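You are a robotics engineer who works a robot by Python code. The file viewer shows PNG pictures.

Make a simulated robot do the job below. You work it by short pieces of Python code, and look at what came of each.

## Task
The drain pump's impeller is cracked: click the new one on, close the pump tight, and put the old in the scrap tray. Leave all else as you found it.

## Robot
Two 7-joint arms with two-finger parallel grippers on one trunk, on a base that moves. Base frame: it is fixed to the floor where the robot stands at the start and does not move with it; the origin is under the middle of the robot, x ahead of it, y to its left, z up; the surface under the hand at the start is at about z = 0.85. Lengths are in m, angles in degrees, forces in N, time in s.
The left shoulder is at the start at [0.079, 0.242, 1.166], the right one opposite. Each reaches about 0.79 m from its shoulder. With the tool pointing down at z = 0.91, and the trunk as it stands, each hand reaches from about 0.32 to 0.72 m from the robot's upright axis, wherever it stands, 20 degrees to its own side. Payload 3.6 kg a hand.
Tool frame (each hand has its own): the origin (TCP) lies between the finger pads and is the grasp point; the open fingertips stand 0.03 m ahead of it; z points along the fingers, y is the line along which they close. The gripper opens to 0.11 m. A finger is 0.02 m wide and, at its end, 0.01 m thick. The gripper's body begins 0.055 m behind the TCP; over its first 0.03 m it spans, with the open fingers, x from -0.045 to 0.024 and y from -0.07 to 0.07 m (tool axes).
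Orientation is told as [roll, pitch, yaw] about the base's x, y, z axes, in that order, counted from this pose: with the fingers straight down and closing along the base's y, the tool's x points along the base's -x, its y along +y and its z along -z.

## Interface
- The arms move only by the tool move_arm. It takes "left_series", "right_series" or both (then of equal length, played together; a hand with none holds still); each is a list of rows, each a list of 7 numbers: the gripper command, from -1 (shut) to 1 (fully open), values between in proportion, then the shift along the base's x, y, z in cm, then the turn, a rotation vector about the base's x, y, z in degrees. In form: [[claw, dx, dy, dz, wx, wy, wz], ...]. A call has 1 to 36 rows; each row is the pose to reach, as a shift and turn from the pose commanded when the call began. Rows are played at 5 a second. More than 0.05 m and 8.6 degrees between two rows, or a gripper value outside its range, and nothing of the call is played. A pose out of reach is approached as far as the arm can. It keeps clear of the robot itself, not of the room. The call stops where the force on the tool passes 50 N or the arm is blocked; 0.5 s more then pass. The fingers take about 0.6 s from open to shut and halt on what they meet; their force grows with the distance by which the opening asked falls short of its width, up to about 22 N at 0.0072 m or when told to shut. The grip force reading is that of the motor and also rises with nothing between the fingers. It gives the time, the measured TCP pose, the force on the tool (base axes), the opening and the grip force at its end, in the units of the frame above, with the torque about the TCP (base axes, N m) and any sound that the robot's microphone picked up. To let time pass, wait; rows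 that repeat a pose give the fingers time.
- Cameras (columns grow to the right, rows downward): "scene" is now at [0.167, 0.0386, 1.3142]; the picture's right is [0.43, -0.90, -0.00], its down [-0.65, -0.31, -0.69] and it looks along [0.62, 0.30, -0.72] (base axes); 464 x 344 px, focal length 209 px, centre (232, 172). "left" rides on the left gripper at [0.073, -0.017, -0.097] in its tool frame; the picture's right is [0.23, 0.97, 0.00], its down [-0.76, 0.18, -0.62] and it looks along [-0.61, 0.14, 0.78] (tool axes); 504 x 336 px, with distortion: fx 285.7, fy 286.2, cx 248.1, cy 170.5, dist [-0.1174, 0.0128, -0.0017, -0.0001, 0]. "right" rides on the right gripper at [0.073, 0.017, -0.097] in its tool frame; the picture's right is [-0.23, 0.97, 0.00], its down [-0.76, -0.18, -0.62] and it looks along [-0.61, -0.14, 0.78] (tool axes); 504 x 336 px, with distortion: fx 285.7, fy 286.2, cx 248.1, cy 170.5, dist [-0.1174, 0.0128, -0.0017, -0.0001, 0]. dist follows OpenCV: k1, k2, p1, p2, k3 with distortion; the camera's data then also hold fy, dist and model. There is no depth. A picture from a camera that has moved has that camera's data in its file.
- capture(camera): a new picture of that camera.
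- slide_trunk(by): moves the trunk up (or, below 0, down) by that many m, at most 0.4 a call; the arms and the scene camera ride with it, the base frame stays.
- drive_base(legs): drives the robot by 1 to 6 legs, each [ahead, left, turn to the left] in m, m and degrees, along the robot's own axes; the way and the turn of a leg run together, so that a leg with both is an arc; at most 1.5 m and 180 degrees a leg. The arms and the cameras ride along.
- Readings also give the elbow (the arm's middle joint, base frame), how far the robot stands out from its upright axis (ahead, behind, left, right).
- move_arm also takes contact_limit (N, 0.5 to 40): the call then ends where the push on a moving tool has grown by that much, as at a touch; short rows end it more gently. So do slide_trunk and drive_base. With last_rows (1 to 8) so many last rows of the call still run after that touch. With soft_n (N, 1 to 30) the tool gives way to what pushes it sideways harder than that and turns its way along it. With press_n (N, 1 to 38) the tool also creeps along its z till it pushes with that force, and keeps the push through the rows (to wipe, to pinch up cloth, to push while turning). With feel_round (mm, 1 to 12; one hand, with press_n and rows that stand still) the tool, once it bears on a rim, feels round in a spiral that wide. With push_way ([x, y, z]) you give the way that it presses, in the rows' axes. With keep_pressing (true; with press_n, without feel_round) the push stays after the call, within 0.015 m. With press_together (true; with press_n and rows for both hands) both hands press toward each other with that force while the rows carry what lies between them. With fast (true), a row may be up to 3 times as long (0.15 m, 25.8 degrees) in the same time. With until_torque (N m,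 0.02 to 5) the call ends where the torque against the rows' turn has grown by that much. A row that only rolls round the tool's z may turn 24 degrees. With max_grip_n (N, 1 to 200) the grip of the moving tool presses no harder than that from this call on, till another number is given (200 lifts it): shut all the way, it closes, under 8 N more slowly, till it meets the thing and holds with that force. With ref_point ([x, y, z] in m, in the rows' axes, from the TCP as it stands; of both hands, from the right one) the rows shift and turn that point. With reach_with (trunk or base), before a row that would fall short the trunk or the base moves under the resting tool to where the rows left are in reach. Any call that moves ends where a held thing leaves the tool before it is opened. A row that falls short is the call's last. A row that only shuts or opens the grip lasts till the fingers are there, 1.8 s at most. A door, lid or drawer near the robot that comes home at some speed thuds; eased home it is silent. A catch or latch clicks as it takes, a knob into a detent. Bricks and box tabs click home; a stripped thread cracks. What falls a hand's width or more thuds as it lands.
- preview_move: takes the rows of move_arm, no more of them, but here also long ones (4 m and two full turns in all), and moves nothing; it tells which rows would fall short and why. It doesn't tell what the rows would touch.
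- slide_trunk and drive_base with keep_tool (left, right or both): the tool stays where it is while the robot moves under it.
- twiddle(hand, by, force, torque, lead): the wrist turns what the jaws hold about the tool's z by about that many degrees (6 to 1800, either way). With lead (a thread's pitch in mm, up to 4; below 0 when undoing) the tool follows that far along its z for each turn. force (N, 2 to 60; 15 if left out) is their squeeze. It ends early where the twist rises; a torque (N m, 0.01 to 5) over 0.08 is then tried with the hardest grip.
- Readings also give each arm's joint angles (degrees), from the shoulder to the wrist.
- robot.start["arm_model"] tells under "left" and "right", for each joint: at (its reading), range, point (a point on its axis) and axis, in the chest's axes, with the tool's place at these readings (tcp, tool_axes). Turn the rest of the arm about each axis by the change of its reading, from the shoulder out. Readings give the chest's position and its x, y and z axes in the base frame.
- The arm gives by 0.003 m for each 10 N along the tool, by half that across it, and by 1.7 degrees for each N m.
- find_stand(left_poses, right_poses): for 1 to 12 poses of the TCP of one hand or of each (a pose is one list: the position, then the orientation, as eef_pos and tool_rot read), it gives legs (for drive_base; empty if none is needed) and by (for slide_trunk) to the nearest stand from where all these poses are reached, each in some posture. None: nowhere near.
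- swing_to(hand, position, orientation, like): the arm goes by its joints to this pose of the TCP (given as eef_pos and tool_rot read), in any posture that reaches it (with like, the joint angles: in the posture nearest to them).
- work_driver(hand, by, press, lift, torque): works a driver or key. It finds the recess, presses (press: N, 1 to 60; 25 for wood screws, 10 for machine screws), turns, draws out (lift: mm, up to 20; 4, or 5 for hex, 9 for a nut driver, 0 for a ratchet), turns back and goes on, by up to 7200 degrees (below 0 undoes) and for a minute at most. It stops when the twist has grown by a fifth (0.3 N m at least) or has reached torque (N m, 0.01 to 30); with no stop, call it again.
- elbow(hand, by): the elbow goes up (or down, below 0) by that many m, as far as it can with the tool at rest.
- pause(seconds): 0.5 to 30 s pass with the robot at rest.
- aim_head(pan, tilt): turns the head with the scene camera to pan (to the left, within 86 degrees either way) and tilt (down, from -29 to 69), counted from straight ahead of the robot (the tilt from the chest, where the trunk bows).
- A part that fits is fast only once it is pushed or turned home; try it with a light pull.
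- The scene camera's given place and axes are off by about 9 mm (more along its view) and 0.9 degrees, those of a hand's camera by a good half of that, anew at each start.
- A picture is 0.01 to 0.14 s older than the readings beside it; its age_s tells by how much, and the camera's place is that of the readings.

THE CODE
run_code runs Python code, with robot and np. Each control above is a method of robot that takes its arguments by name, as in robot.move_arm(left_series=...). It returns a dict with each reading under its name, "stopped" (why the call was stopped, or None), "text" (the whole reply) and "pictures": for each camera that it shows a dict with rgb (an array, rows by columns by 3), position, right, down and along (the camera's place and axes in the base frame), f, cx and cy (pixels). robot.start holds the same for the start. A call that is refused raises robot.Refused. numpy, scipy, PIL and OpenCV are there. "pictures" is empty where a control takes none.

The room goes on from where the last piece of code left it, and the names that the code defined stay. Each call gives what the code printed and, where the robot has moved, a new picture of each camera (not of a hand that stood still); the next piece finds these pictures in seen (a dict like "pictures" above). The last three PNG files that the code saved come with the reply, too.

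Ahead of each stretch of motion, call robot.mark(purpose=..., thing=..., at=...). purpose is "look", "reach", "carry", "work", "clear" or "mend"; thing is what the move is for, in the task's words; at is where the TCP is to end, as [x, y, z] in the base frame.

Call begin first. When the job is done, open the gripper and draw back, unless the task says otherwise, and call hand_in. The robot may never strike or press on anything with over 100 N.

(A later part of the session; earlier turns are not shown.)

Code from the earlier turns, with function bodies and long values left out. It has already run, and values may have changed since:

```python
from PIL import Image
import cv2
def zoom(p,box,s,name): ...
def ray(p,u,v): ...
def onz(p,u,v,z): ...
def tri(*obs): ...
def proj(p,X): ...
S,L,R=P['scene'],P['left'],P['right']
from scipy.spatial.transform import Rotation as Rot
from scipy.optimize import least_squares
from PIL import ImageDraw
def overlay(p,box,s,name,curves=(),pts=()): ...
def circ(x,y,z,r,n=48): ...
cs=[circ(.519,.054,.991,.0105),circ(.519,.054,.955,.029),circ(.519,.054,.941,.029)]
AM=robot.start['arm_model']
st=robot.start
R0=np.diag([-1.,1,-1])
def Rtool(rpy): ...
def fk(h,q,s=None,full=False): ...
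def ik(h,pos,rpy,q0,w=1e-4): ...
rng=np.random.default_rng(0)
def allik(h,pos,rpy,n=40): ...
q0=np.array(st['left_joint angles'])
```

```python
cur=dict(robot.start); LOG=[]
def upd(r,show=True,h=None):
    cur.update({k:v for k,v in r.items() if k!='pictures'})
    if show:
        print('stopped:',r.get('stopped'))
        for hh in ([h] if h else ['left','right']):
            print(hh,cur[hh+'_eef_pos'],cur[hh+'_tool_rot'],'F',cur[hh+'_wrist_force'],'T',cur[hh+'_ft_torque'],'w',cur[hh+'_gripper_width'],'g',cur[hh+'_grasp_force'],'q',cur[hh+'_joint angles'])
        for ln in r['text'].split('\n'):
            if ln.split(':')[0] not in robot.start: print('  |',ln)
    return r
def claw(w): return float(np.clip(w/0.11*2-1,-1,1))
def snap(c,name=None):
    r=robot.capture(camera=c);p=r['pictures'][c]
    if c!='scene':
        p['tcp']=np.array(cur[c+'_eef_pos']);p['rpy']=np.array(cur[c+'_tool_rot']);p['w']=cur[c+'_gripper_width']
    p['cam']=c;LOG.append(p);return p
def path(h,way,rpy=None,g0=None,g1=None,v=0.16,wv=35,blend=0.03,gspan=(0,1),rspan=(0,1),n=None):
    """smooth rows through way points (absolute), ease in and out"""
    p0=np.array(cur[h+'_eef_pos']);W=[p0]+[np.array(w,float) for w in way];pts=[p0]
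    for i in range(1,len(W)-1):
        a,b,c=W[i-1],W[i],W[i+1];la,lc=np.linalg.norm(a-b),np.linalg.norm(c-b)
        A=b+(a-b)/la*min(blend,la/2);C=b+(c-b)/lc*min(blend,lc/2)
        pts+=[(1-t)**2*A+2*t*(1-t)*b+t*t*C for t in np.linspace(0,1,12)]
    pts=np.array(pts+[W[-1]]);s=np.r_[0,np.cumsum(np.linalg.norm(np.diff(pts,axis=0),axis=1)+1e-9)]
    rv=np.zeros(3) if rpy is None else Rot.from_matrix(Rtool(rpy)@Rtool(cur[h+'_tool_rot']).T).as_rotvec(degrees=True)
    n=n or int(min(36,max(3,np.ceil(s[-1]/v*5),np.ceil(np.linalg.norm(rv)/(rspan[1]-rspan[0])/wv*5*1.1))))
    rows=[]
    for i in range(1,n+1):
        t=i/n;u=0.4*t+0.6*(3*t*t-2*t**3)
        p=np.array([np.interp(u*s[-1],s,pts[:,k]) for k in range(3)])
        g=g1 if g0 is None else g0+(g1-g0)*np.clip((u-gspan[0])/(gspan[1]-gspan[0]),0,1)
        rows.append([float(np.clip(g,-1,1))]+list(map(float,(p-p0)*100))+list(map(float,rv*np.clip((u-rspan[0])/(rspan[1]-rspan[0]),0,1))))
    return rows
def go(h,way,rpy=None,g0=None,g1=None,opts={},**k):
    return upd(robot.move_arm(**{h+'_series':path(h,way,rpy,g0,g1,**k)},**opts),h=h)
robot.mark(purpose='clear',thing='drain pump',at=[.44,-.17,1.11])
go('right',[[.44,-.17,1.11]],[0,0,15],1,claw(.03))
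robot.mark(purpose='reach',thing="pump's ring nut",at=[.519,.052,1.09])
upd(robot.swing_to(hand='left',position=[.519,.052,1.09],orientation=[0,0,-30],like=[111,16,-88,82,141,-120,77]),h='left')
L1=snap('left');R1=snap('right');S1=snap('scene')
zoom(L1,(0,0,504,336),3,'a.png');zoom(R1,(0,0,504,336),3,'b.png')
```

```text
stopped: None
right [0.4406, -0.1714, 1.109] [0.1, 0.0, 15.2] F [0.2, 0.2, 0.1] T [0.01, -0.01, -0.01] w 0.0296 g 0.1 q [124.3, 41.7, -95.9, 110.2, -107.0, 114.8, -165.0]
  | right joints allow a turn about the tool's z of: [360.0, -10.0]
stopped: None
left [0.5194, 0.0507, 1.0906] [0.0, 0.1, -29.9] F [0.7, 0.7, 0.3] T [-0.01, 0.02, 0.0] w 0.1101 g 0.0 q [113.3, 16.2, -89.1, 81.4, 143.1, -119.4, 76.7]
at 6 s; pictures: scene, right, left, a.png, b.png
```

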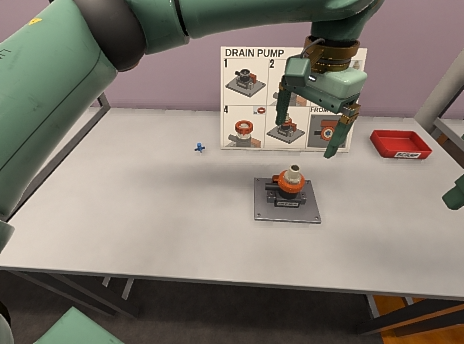

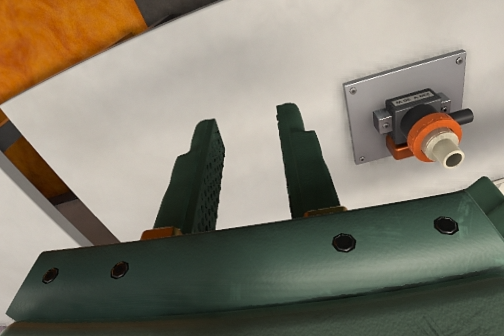

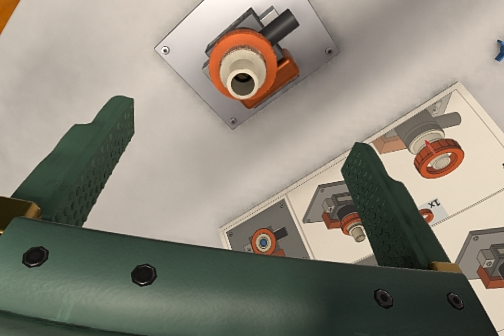

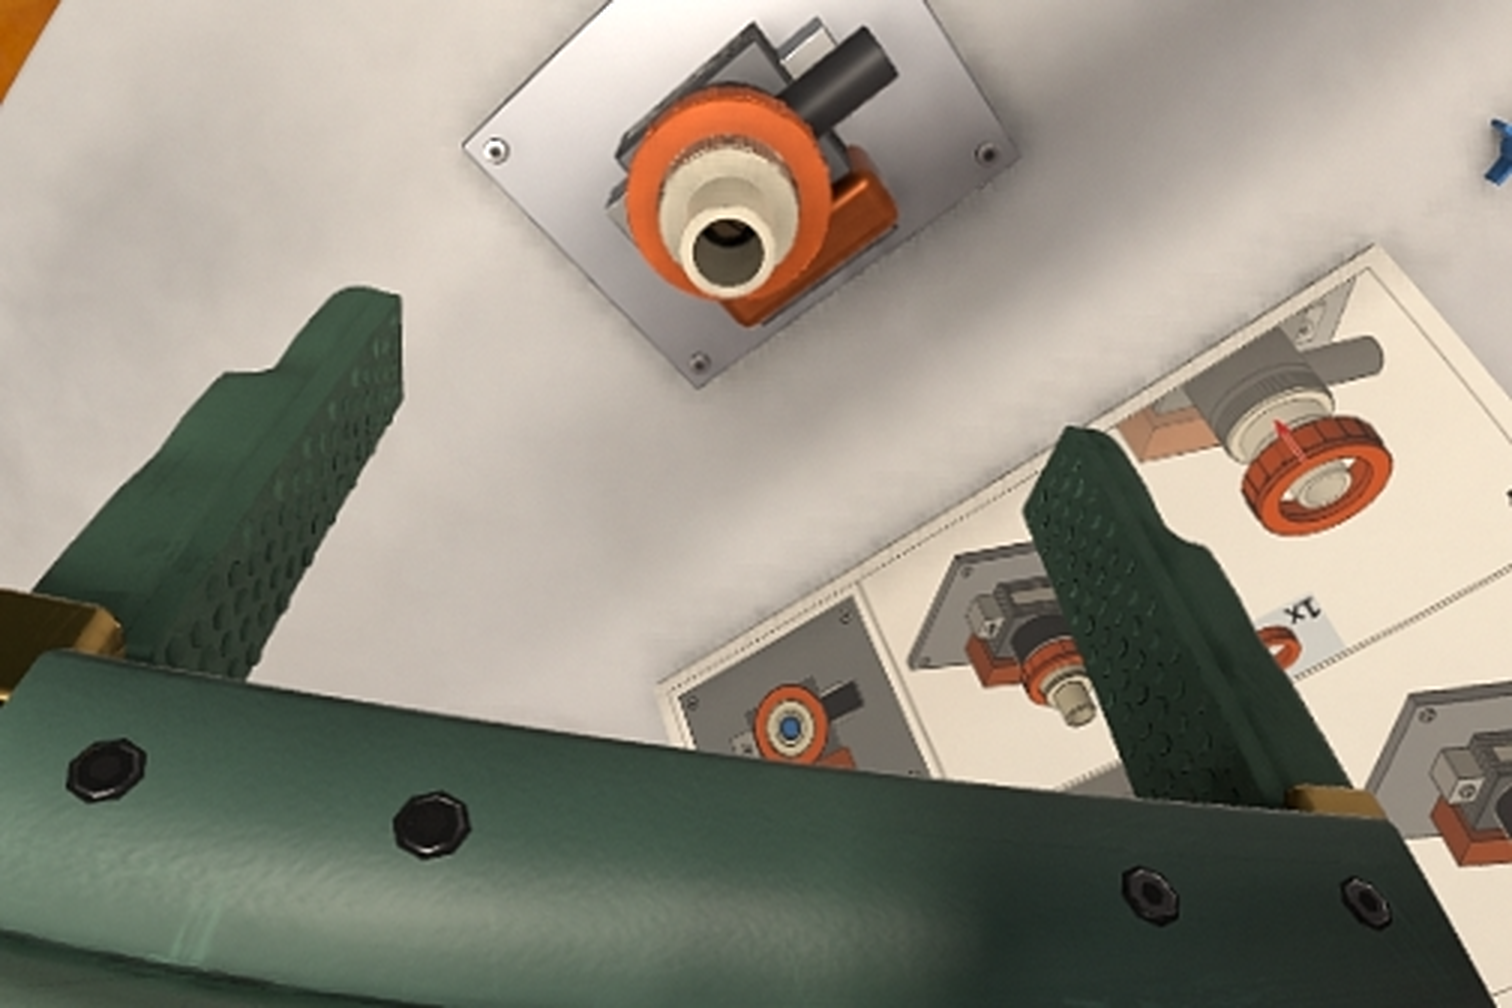

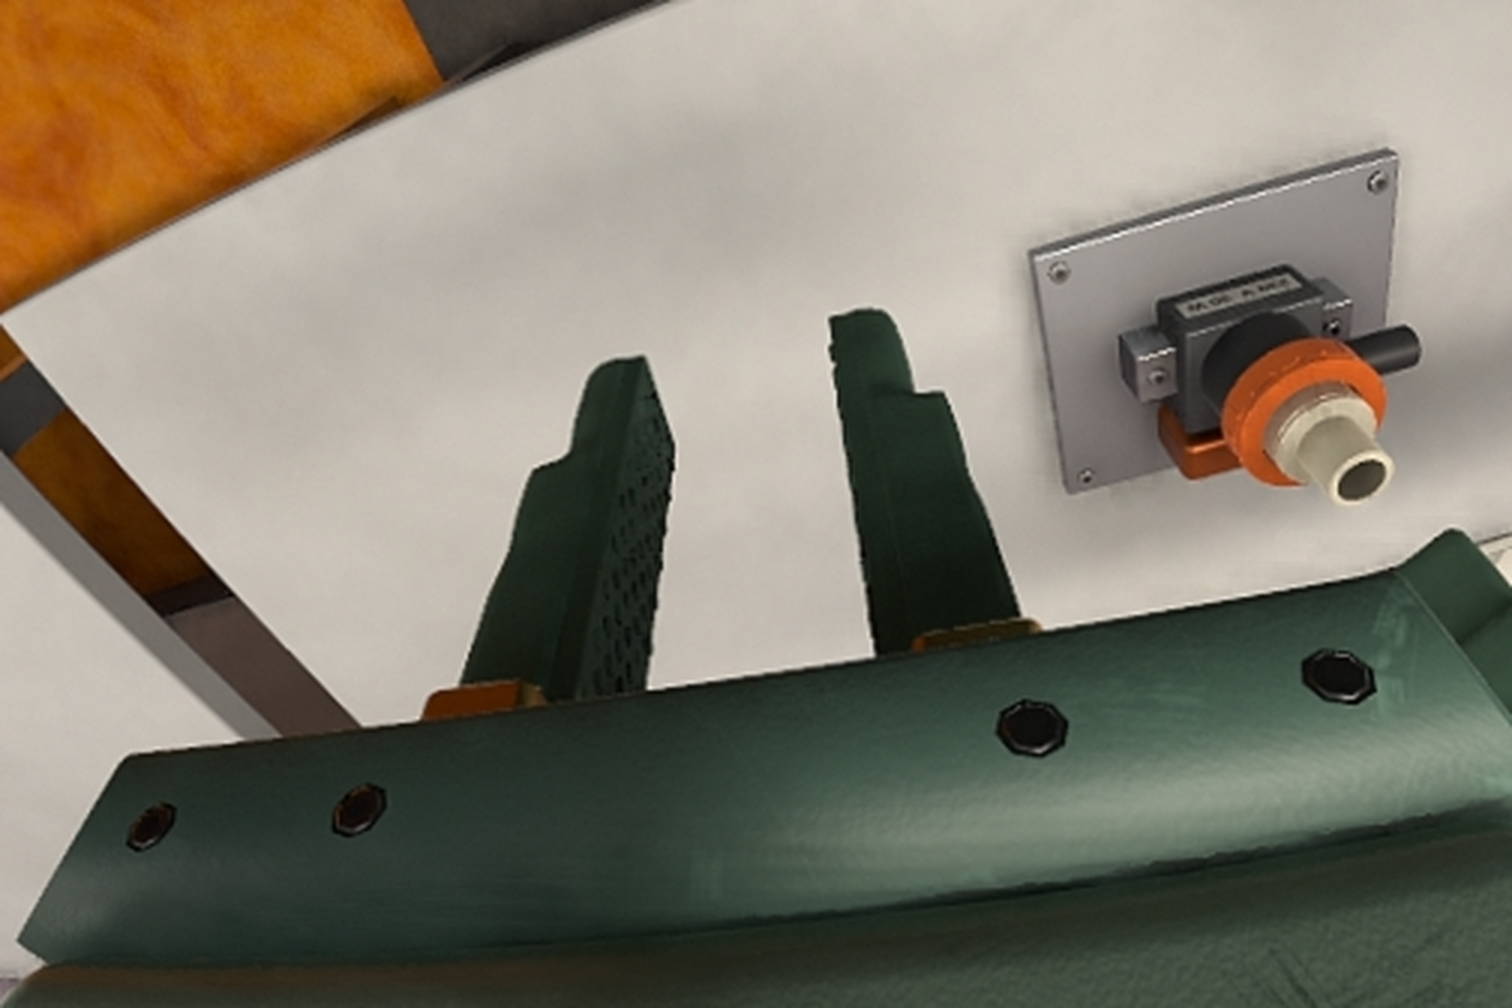

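```python
OFF={'left':np.array([.073,-.017,-.097]),'right':np.array([.073,.017,-.097])}
L['cam']='left';R['cam']='right';S['cam']='scene'
for p,h,s in ((L,'left',st),(R,'right',st),(L1,'left',cur),(R1,'right',cur),(seen['left'],'left',cur)):
    Rt=Rtool(s[h+'_tool_rot']);Rc=np.stack([p['right'],p['down'],p['along']],1)
    print(h,'cam->tcp',p['position']-Rt@OFF[h],'read',s[h+'_eef_pos'],'fk',fk(h,s[h+'_joint angles'],s)[0],Rot.from_matrix(Rt.T@Rc).as_rotvec(degrees=True))
print(cur['chest position'],cur['chest axes'])
zoom(L1,(150,0,345,135),8,'a.png');zoom(R1,(335,40,485,180),8,'b.png');zoom(L1,(380,90,480,190),8,'c.png')
```

```text
left cam->tcp [0.3811 0.2948 1.1731] read [0.3823, 0.2952, 1.171] fk [0.381  0.2947 1.1724] [-32.5452 -25.8848  73.8649]
right cam->tcp [ 0.4053 -0.07    1.163 ] read [0.4047, -0.0712, 1.1641] fk [ 0.405  -0.0714  1.1627] [-27.5122 -34.6515  98.6976]
left cam->tcp [0.5191 0.0512 1.0895] read [0.5194, 0.0507, 1.0906] fk [0.5195 0.0524 1.0899] [-32.4945 -25.751   73.9156]
right cam->tcp [ 0.4405 -0.17    1.1077] read [0.4402, -0.1711, 1.1071] fk [ 0.4401 -0.1706  1.1071] [-27.4242 -34.4582  98.712 ]
left cam->tcp [0.5191 0.0512 1.0895] read [0.5194, 0.0507, 1.0906] fk [0.5195 0.0524 1.0899] [-32.4945 -25.751   73.9156]
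[0.0599, 0.0005, 1.169] [[0.9865, 0.0, -0.1639], [0.0, 1.0, 0.0], [0.1639, 0.0, 0.9865]]
at 6 s; pictures: a.png, b.png, c.png
```

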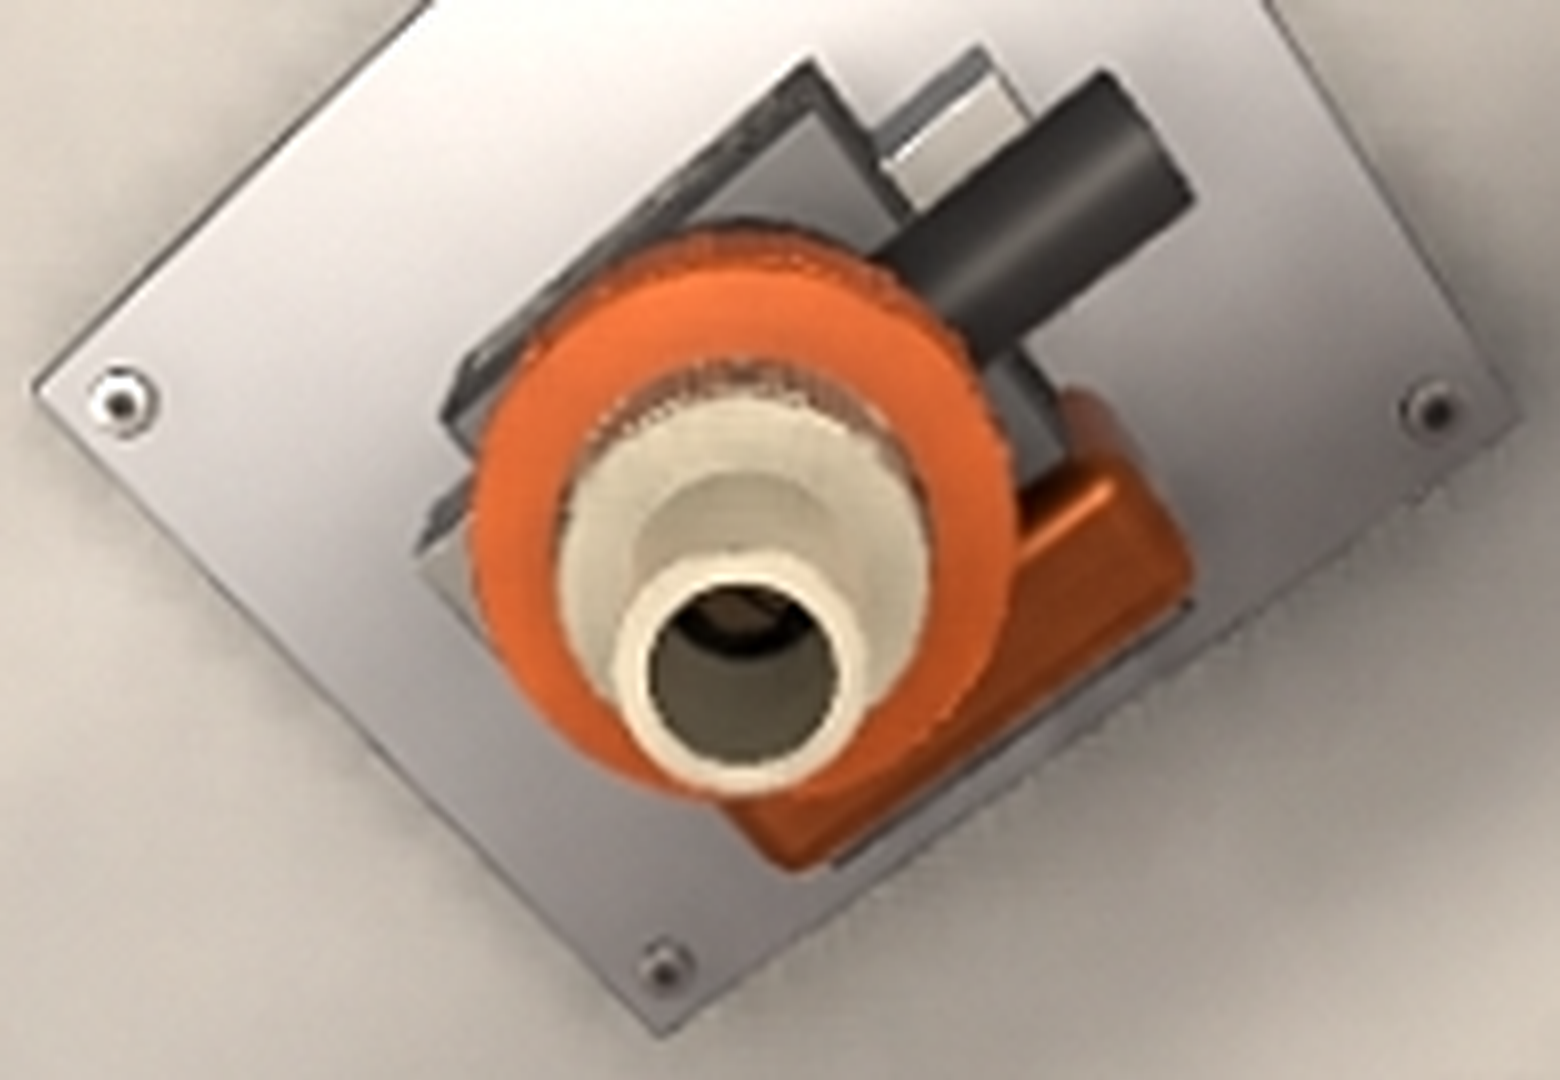

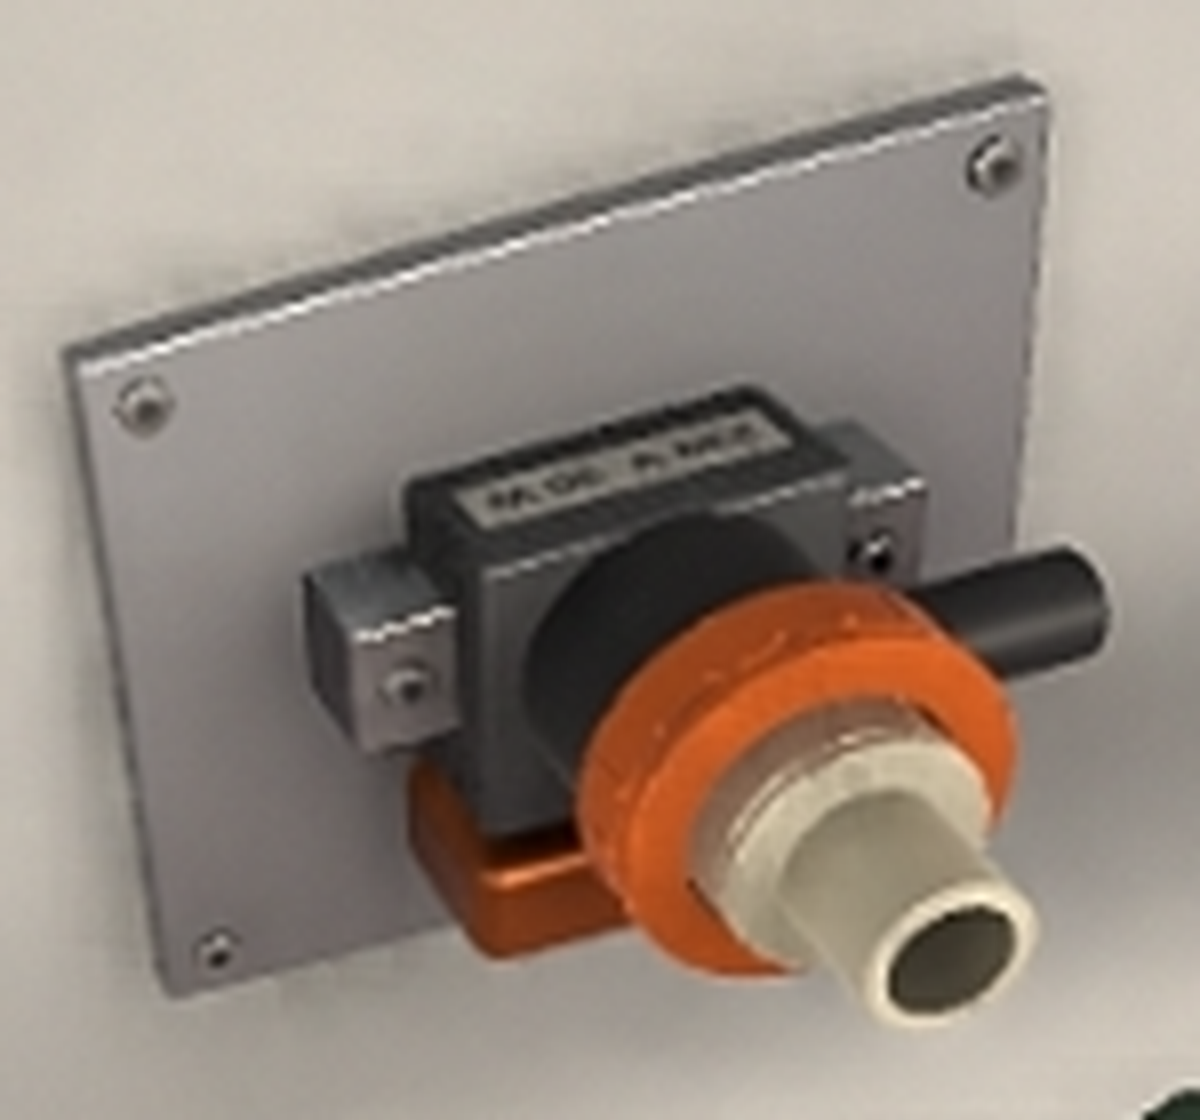

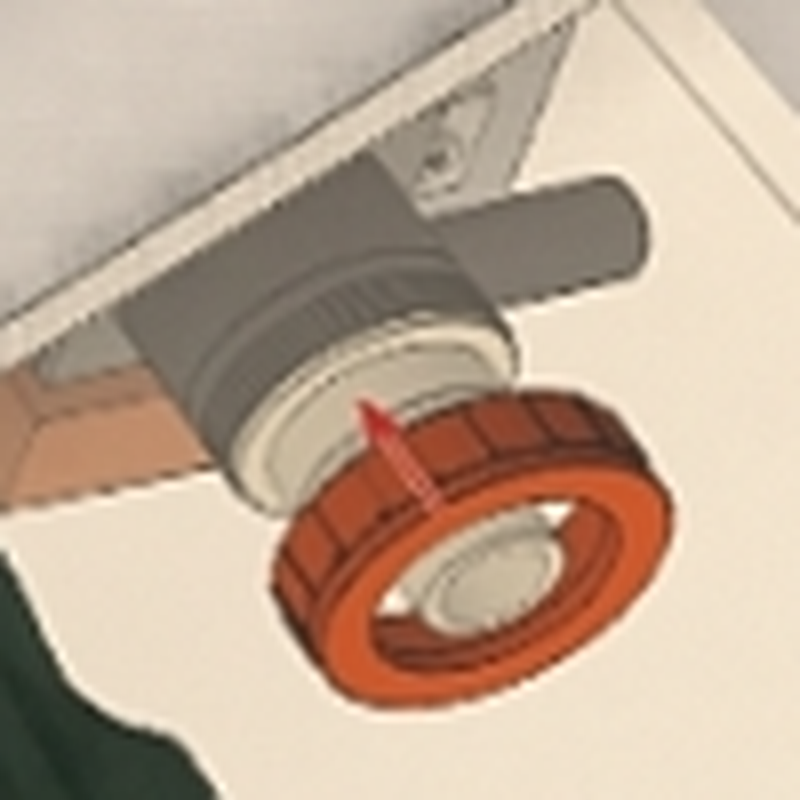

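```python
def uvs(box,s,d): return {k:np.array(box)+np.array(v)/s-0.5 for k,v in d.items()}
OBS=[(L,uvs((0,30),6,dict(NL=(578,105),NR=(97,228),P=(153,576)))),
(R,uvs((270,10),6,dict(NL=(651,146),NR=(115,464),FR=(317,792),FL=(801,543),CL=(640,432),CR=(337,599)))),
(L1,uvs((150,0),8,dict(NR=(121,404),FR=(666,973),FL=(1436,413),P=(743,674)))),
(R1,uvs((335,40),8,dict(NR=(147,409),NL=(1001,167),FR=(219,954),CR=(410,686),CL=(878,555),P=(952,961)))),
(S,uvs((240,150),10,dict(P=(556,177),NL=(188,648),NR=(768,682),FL=(178,303),FR=(682,320))))]
MOUNT={c:np.zeros(6) for c in ('left','right','scene')}
def cal(p,m=None,dp=np.zeros(3)):
    m=MOUNT[p['cam']] if m is None else m
    Rc=np.stack([p['right'],p['down'],p['along']],1);q=dict(p)
    q['position']=p['position']+Rc@m[:3]+dp;Rn=Rc@cv2.Rodrigues(m[3:])[0]
    q['right'],q['down'],q['along']=Rn.T;return q
def model(g):
    x,y,th,a,zs,zp,c,zc,ox,oy,b=g;f=np.array([np.cos(th),np.sin(th),0]);l=np.array([-np.sin(th),np.cos(th),0]);o=np.array([x,y,0]);Z=np.array([0,0,1.]);o2=o+ox*f+oy*l+zs*Z
    return dict(NL=o2-b*f+a*l,NR=o2-b*f-a*l,FL=o2+b*f+a*l,FR=o2+b*f-a*l,P=o+zp*Z,CL=o+c*l+zc*Z,CR=o-c*l+zc*Z)
def bundle(extra=None):
    n=len(OBS)
    def f(v):
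        M=model(v[:11]);ms=dict(left=v[11:17],right=v[17:23],scene=v[23:29]);dp=v[29:].reshape(n,3);r=[]
        for i,(p,o) in enumerate(OBS):
            q=cal(p,ms[p['cam']],dp[i]);r.append(((proj(q,np.array([M[k] for k in o]))-np.array(list(o.values())))/(0.5 if p['cam']=='scene' else .3)).ravel())
        for c in ms: r.append(ms[c]/np.array([.003,.003,.004,.006,.006,.006])/(1.8 if c=='scene' else 1))
        r.append(dp.ravel()/.0006)
        if extra: r.append(extra(v,ms))
        return np.concatenate(r)
    v0=np.r_[.519,.052,.38,.068,.87,.99,.038,.895,0,0,.068,np.zeros(18+3*n)]
    s=least_squares(f,v0,x_scale=.001);sd=np.sqrt(np.diag(np.linalg.inv(s.jac.T@s.jac)))
    print('g',s.x[:11],'\nsd',sd[:11],'cost',s.cost)
    for i,c in enumerate(('left','right','scene')): MOUNT[c]=s.x[11+6*i:17+6*i];print(c,MOUNT[c])
    return s.x[:11],s.x[29:].reshape(n,3)
G,DP=bundle()
def fingers(tcp,rpy,w):
    Rt=Rtool(rpy);c=[]
    for sy in (-1,1):
        c+=[[x,sy*w/2,.03] for x in np.linspace(-.01,.01,11)]+[[x,sy*w/2,z] for x in(-.01,.01) for z in np.linspace(-.02,.03,26)]
    return np.array(c)@Rt.T+tcp
x,y,zp=G[0],G[1],G[5]
cs=[circ(x,y,zp,.011),circ(x,y,zp-.035,.0285),circ(x,y,zp-.049,.0285)]
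overlay(cal(L1,dp=DP[2]),(40,0,440,240),4,'a.png',cs+[fingers(np.array([.5192,.0515,1.0898]),[0,0,-30],.11)])
overlay(cal(R1,dp=DP[3]),(140,40,485,220),5,'b.png',cs+[fingers(np.array([.4402,-.1705,1.1073]),[0,0,15.2],.0296)])
```

```text
g [ 0.5244  0.0488  0.3738  0.0702  0.8629  0.9792  0.0393  0.8863  0.0077
 -0.0001  0.0575] 
sd [0.0018 0.0016 0.0033 0.0003 0.003  0.0027 0.0003 0.003  0.0005 0.0002
 0.0003] cost 16.709457326839367
left [ 0.0019 -0.0001  0.0008  0.0025  0.0032  0.0108]
right [-0.0016  0.0016 -0.0031 -0.0027 -0.0017 -0.0053]
scene [ 0.0029  0.0043  0.0082 -0.0003  0.0085  0.004 ]
at 6 s; pictures: a.png, b.png
```

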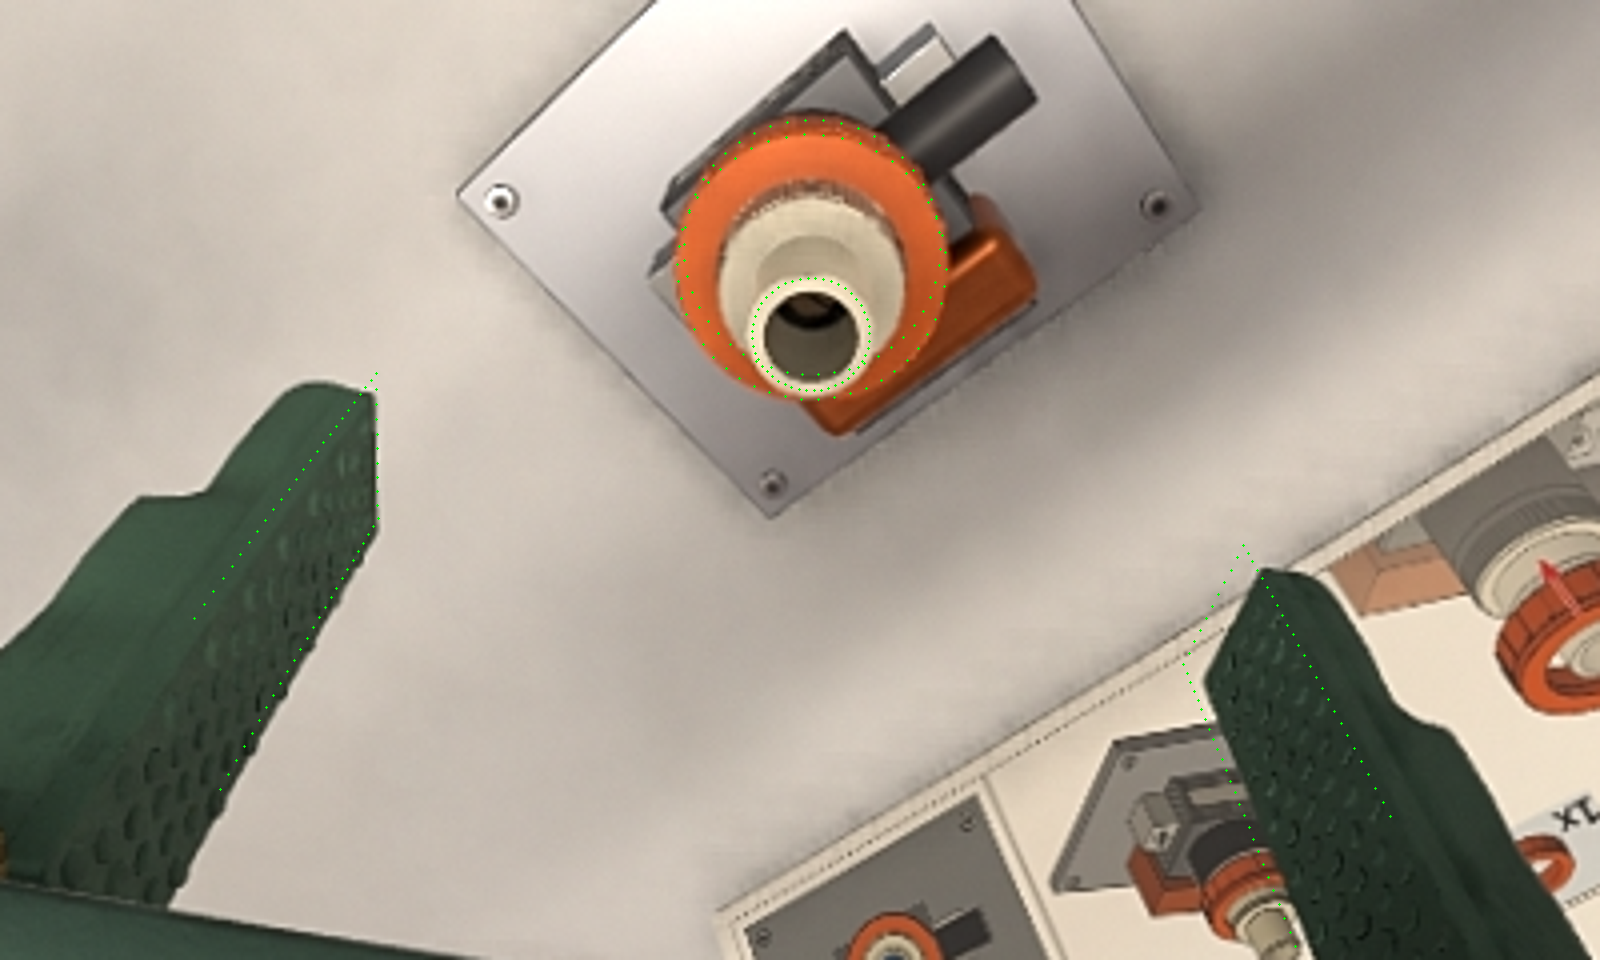

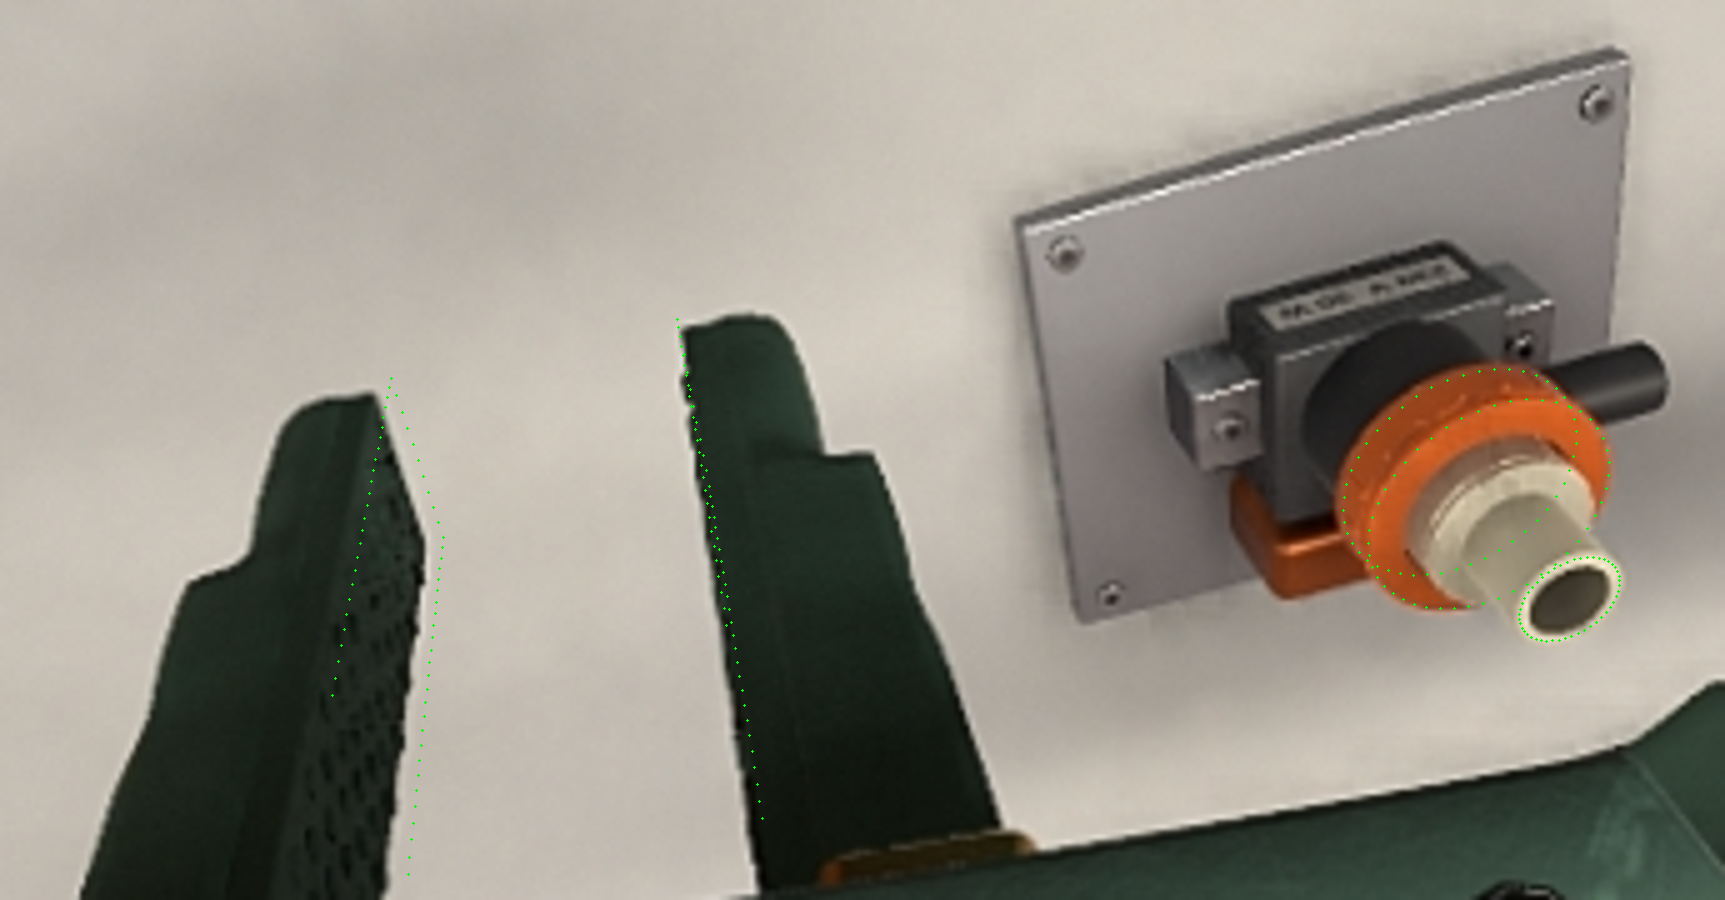

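```python
RM={'left':Rot.from_rotvec([-32.52,-25.82,73.89],degrees=True).as_matrix(),'right':Rot.from_rotvec([-27.47,-34.55,98.70],degrees=True).as_matrix()}
def toolcam(h,rgb=None):
    q={k:L[k] for k in('f','fy','cx','cy','dist')};q['cam']=h;q['position']=OFF[h];q['right'],q['down'],q['along']=RM[h].T;q['rgb']=rgb;return q
FO=[('left',.11,uvs((40,0),4,{(1,-1):(374,395),(-1,-1):(378,528),(1,1):(1265,569),(-1,1):(1205,680)})),
('right',.0296,uvs((140,40),5,{(1,-1):(375,394),(-1,-1):(426,540),(1,1):(682,328)})),
('right',.11,uvs((270,10),6,{(1,1):(530,482),(-1,1):(530,690)})),('right',.11,{(1,-1):np.array([142.5,134.]),(-1,-1):np.array([157.,161])})]
def fres(ms,xh,d,zt):
    return np.concatenate([(proj(cal(toolcam(h),ms[h]),np.array([[a*xh,b*(w/2+d),zt] for a,b in o]))-np.array(list(o.values()))).ravel()/.8 for h,w,o in FO])
for d in (0,.0005,.001):
    G,DP=bundle(lambda v,ms:fres(ms,.009,d,.03));print(fres(MOUNT,.009,d,.03).round(1))
```

```text
g [ 0.5238  0.0481  0.3748  0.0698  0.8598  0.9756  0.039   0.8829  0.0074
 -0.0002  0.057 ] 
sd [0.0007 0.0005 0.0022 0.0002 0.0015 0.001  0.0002 0.0013 0.0004 0.0002
 0.0002] cost 28.48319944902172
left [ 0.0005 -0.0031  0.0053  0.0039  0.0027  0.0092]
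right [ 0.0005  0.0012  0.0014  0.002  -0.0049 -0.0092]
scene [ 0.0038  0.0059  0.0122 -0.003   0.0086  0.0038]
[ 0.3  0.1 -0.4  0.1 -0.7  0.1  0.2 -0.6  1.4 -0.1  0.8  0.2 -1.8  1.5
  0.4  0.6  0.4 -1.6  0.1 -0.2 -0.7 -0.2]
g [ 0.5232  0.0481  0.3749  0.0698  0.861   0.9767  0.039   0.884   0.0074
 -0.0002  0.057 ] 
sd [0.0007 0.0005 0.0022 0.0002 0.0015 0.001  0.0002 0.0013 0.0004 0.0002
 0.0002] cost 25.8525666507268
left [ 0.0004 -0.003   0.004   0.0038  0.003   0.0092]
right [ 0.0005  0.0014  0.      0.0019 -0.0049 -0.0092]
scene [ 0.0036  0.0057  0.0112 -0.0028  0.0085  0.0037]
[ 0.3  0.2 -0.4 -0.1 -0.7  0.2  0.3 -0.8  0.7  0.2  0.   0.1 -0.8  1.5
  0.4  0.8  0.4 -1.8  0.3 -0.1 -0.6 -0.5]
g [ 0.5226  0.0482  0.3751  0.0698  0.8621  0.9779  0.039   0.8852  0.0075
 -0.0002  0.057 ] 
sd [0.0007 0.0005 0.0022 0.0002 0.0014 0.001  0.0002 0.0013 0.0004 0.0002
 0.0002] cost 26.128328245781432
left [ 0.0004 -0.0028  0.0028  0.0036  0.0032  0.0092]
right [ 0.0005  0.0016 -0.0014  0.0017 -0.0049 -0.0093]
scene [ 0.0034  0.0054  0.0103 -0.0026  0.0084  0.0036]
[ 0.3  0.4 -0.4 -0.3 -0.7  0.4  0.5 -0.9  0.   0.5 -0.7  0.   0.2  1.4
  0.4  1.   0.4 -2.1  0.6 -0.  -0.6 -0.7]
at 6 s; pictures: none, as the robot has not moved
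```

```python
G,DP=bundle(lambda v,ms:fres(ms,.009,.00075,.03))
AX=G[:2].copy()
print('outlet end',tri((cal(L1),150+1150/8,135/8),(cal(R1),335+1085/8,40+598/8),(cal(L),530/6,30+395/6)))
CMD={'left':(np.array([.519,.052,1.09]),np.array([0,0,-30.])),'right':(np.array([.4402,-.1705,1.1077]),np.array([0,0,15.1]))}
def est(h):
    p,Rt=fk(h,cur[h+'_joint angles'],cur);return (p+np.array(cur[h+'_eef_pos']))/2,np.array(cur[h+'_tool_rot'],float)
def rows_to(h,way,rpy=None,g0=None,g1=None,**k):
    sv=cur[h+'_eef_pos'],cur[h+'_tool_rot'];cur[h+'_eef_pos'],cur[h+'_tool_rot']=CMD[h]
    try: return path(h,way,rpy,g0,g1,**k)
    finally: cur[h+'_eef_pos'],cur[h+'_tool_rot']=sv
def book(h,rows,r,opts):
    if r['stopped'] or any(k in opts for k in('press_n','soft_n')): CMD[h]=est(h)
    else:
        Rn=Rot.from_rotvec(rows[-1][4:],degrees=True).as_matrix()@Rtool(CMD[h][1])
        CMD[h]=(CMD[h][0]+np.array(rows[-1][1:4])/100,Rot.from_matrix(Rn@R0).as_euler('xyz',degrees=True))
    print('  cmd',CMD[h][0],CMD[h][1].round(1),'fk',fk(h,cur[h+'_joint angles'],cur)[0])
def play(h,rows,**opts):
    r=upd(robot.move_arm(**{h+'_series':rows},**opts),h=h);book(h,rows,r,opts);return r
def go(h,way,rpy=None,g0=None,g1=None,opts={},**k): return play(h,rows_to(h,way,rpy,g0,g1,**k),**opts)
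robot.mark(purpose='reach',thing="pump's ring nut",at=[*map(float,AX),.9605])
go('left',[[*AX,1.03],[*AX,.9605]],[0,0,-30],1,claw(.072),v=.1)
L2=snap('left');R2=snap('right')
zp=G[5];cs=[circ(*AX,zp,.0115),circ(*AX,zp-.035,.0285),circ(*AX,zp-.049,.0285)]
overlay(cal(L2),(100,40,400,240),5,'a.png',cs);overlay(cal(R2),(335,40,504,200),7,'b.png',cs)
```

```text
g [ 0.5229  0.0482  0.375   0.0698  0.8615  0.9773  0.039   0.8846  0.0074
 -0.0002  0.057 ] 
sd [0.0007 0.0005 0.0022 0.0002 0.0014 0.001  0.0002 0.0013 0.0004 0.0002
 0.0002] cost 25.636345317091475
left [ 0.0004 -0.0029  0.0034  0.0037  0.0031  0.0092]
right [ 0.0005  0.0015 -0.0007  0.0018 -0.0049 -0.0093]
scene [ 0.0035  0.0055  0.0108 -0.0027  0.0084  0.0036]
outlet end (array([0.502 , 0.1021, 0.9106]), [0.0011, 0.0007, 0.0013])
stopped: None
left [0.522, 0.0468, 0.9602] [0.2, 0.1, -29.9] F [0.3, 0.4, -0.5] T [0.0, 0.0, 0.01] w 0.072 g 0.0 q [98.1, 16.5, -91.0, 84.3, 123.1, -107.6, 72.2]
  | left joints allow a turn about the tool's z of: [270.0, -140.0]
  cmd [0.5229 0.0482 0.9605] [  0.   0. -30.] fk [0.5224 0.0477 0.9605]
at 8 s; pictures: scene, left, a.png, b.png
```

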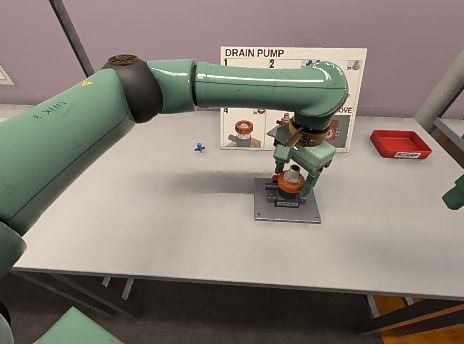

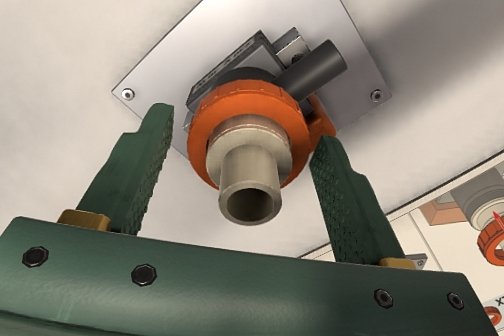

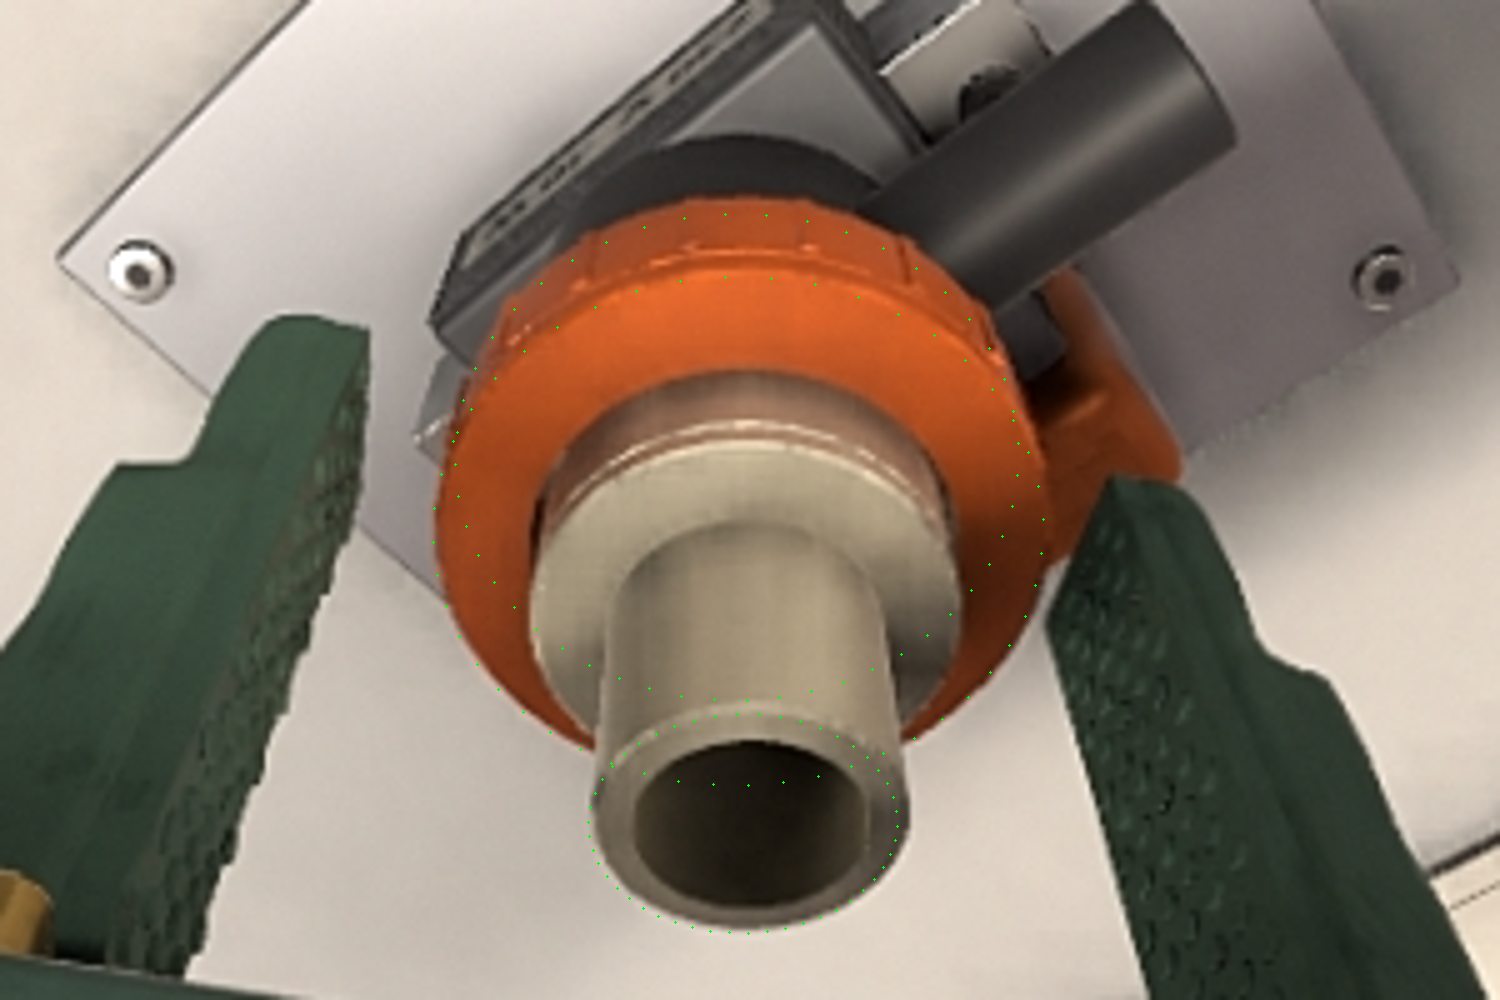

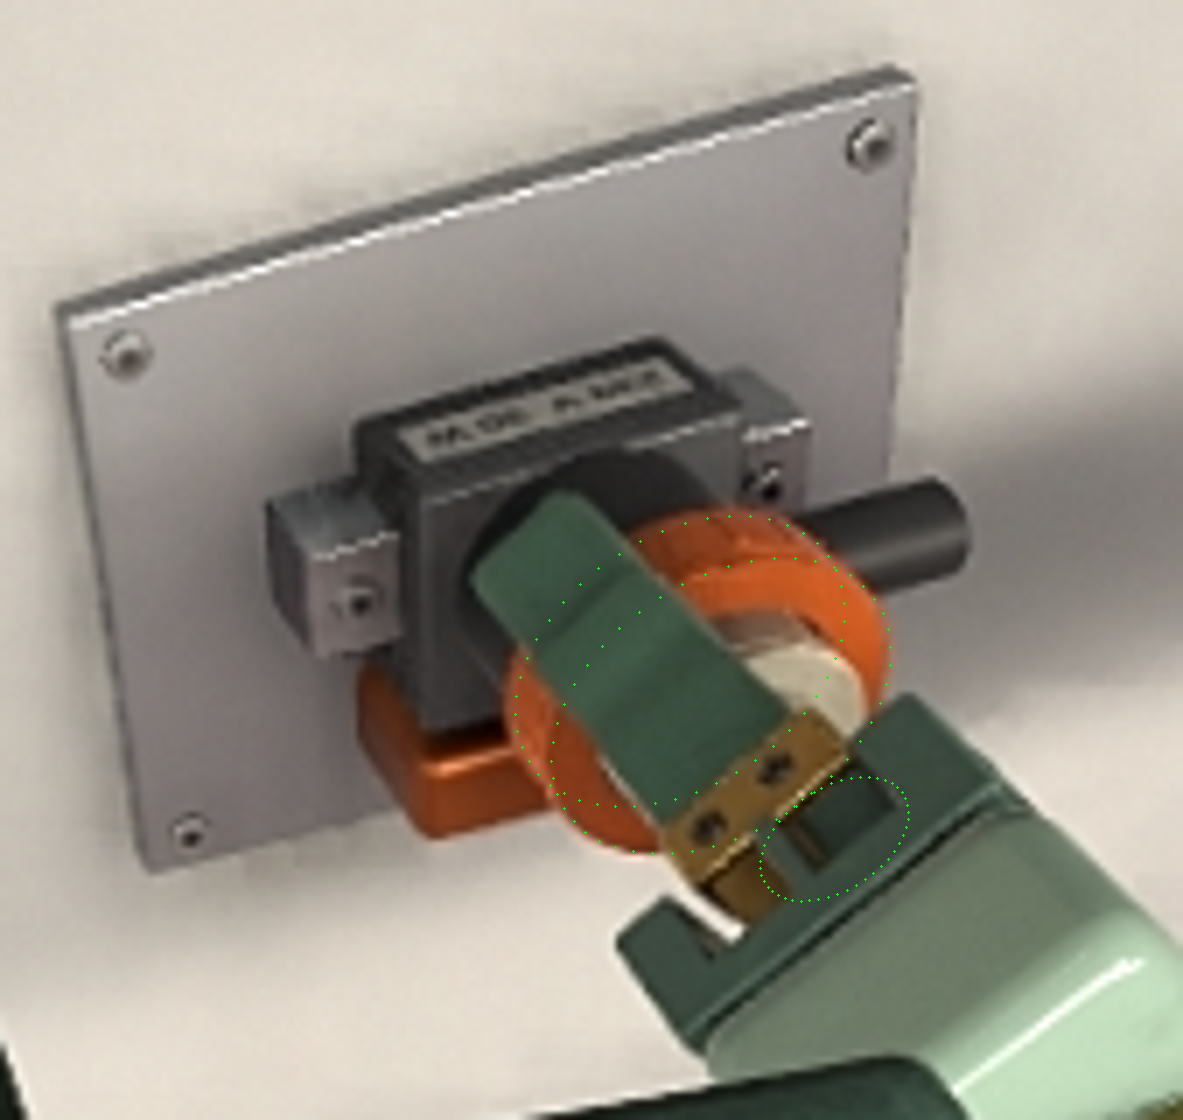

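```python
OBS.append((L2,uvs((100,40),5,dict(NR=(139,274),FL=(1388,280),P=(751,826)))))
G,DP=bundle(lambda v,ms:fres(ms,.009,.00075,.03));print(DP)
AX=G[:2].copy()
robot.mark(purpose='work',thing="pump's ring nut",at=[*map(float,AX),.959])
d=(np.array([*AX,.959])-CMD['left'][0])*100
play('left',[[claw(.066),*d,0,0,0],[-1,*d,0,0,0],[-1,*d,0,0,0]])
play('left',[[-1,0,0,0,0,0,a] for a in (1.5,3,4.5)],until_torque=1.5)
```

```text
g [ 0.5225  0.0485  0.3762  0.0698  0.8621  0.9776  0.039   0.885   0.0073
 -0.0001  0.0569] 
sd [0.0006 0.0004 0.0021 0.0002 0.001  0.0007 0.0002 0.001  0.0004 0.0002
 0.0002] cost 27.553758301750882
left [ 0.0004 -0.0028  0.0035  0.0047  0.0031  0.0094]
right [ 0.0003  0.0016 -0.0007  0.0023 -0.0032 -0.0096]
scene [ 0.0033  0.0055  0.0106 -0.0027  0.0079  0.0031]
[[-0.     -0.0002  0.0004]
 [-0.0005 -0.0007 -0.0002]
 [ 0.0002  0.0008 -0.0001]
 [ 0.      0.0006  0.0001]
 [ 0.     -0.     -0.0001]
 [ 0.0003 -0.0004 -0.0001]]
stopped: None
left [0.5217, 0.048, 0.9618] [0.2, 0.1, -29.9] F [-1.5, 0.7, 3.0] T [0.05, 0.03, 0.02] w 0.0568 g 21.9 q [98.0, 16.6, -91.0, 84.2, 123.0, -107.6, 72.0]
  | left_mean force: [-1.47, 0.49, 3.46]
  | right_mean force: [0.16, 0.08, -0.02]
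  | left joints allow a turn about the tool's z of: [270.0, -140.0]
  cmd [0.5225 0.0485 0.959 ] [  0.   0. -30.] fk [0.5227 0.049  0.9599]
stopped: None
left [0.5217, 0.048, 0.9618] [0.2, 0.1, -26.2] F [-1.0, 0.5, 0.7] T [-0.02, 0.0, -0.35] w 0.0568 g 22.5 q [98.5, 16.6, -91.7, 84.2, 123.3, -106.9, 75.5]
  | left joints allow a turn about the tool's z of: [270.0, -130.0]
  cmd [0.5225 0.0485 0.959 ] [  0.    0.  -25.5] fk [0.5225 0.0489 0.9598]
at 10 s; pictures: scene, left
```

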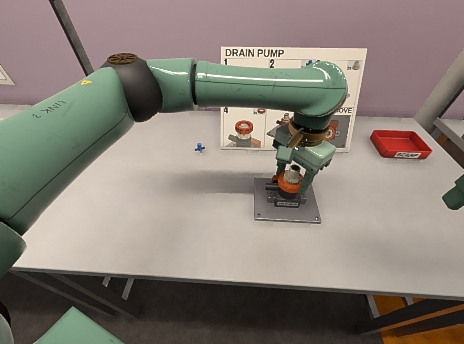

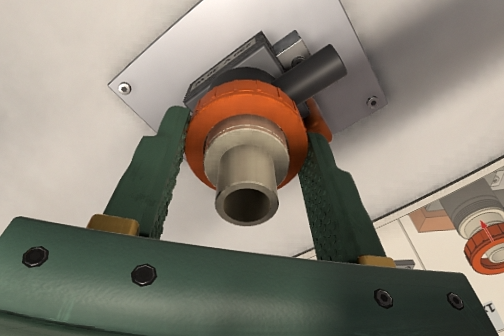

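```python
L3=snap('left')
r=upd(robot.twiddle(hand='left',by=-900,force=22,torque=1.0,lead=-3),h='left');CMD['left']=est('left')
L4=snap('left');R4=snap('right')
zoom(L4,(100,40,400,240),4,'a.png');zoom(R4,(335,40,504,200),6,'b.png')
```

```text
stopped: None
left [0.523, 0.0485, 0.969] [-0.4, 0.3, -24.7] F [-0.2, 0.2, -0.1] T [-0.01, 0.01, -0.01] w 0.0719 g 0.0 q [103.9, 16.3, -98.1, 83.7, 126.8, -100.8, 73.2]
  | left_mean force: [0.69, -0.01, -1.98]
  | right_mean force: [0.21, 0.02, -0.06]
  | fingers rolled: -900.0
  | strokes: 7
at 44 s; pictures: scene, left, a.png, b.png
```

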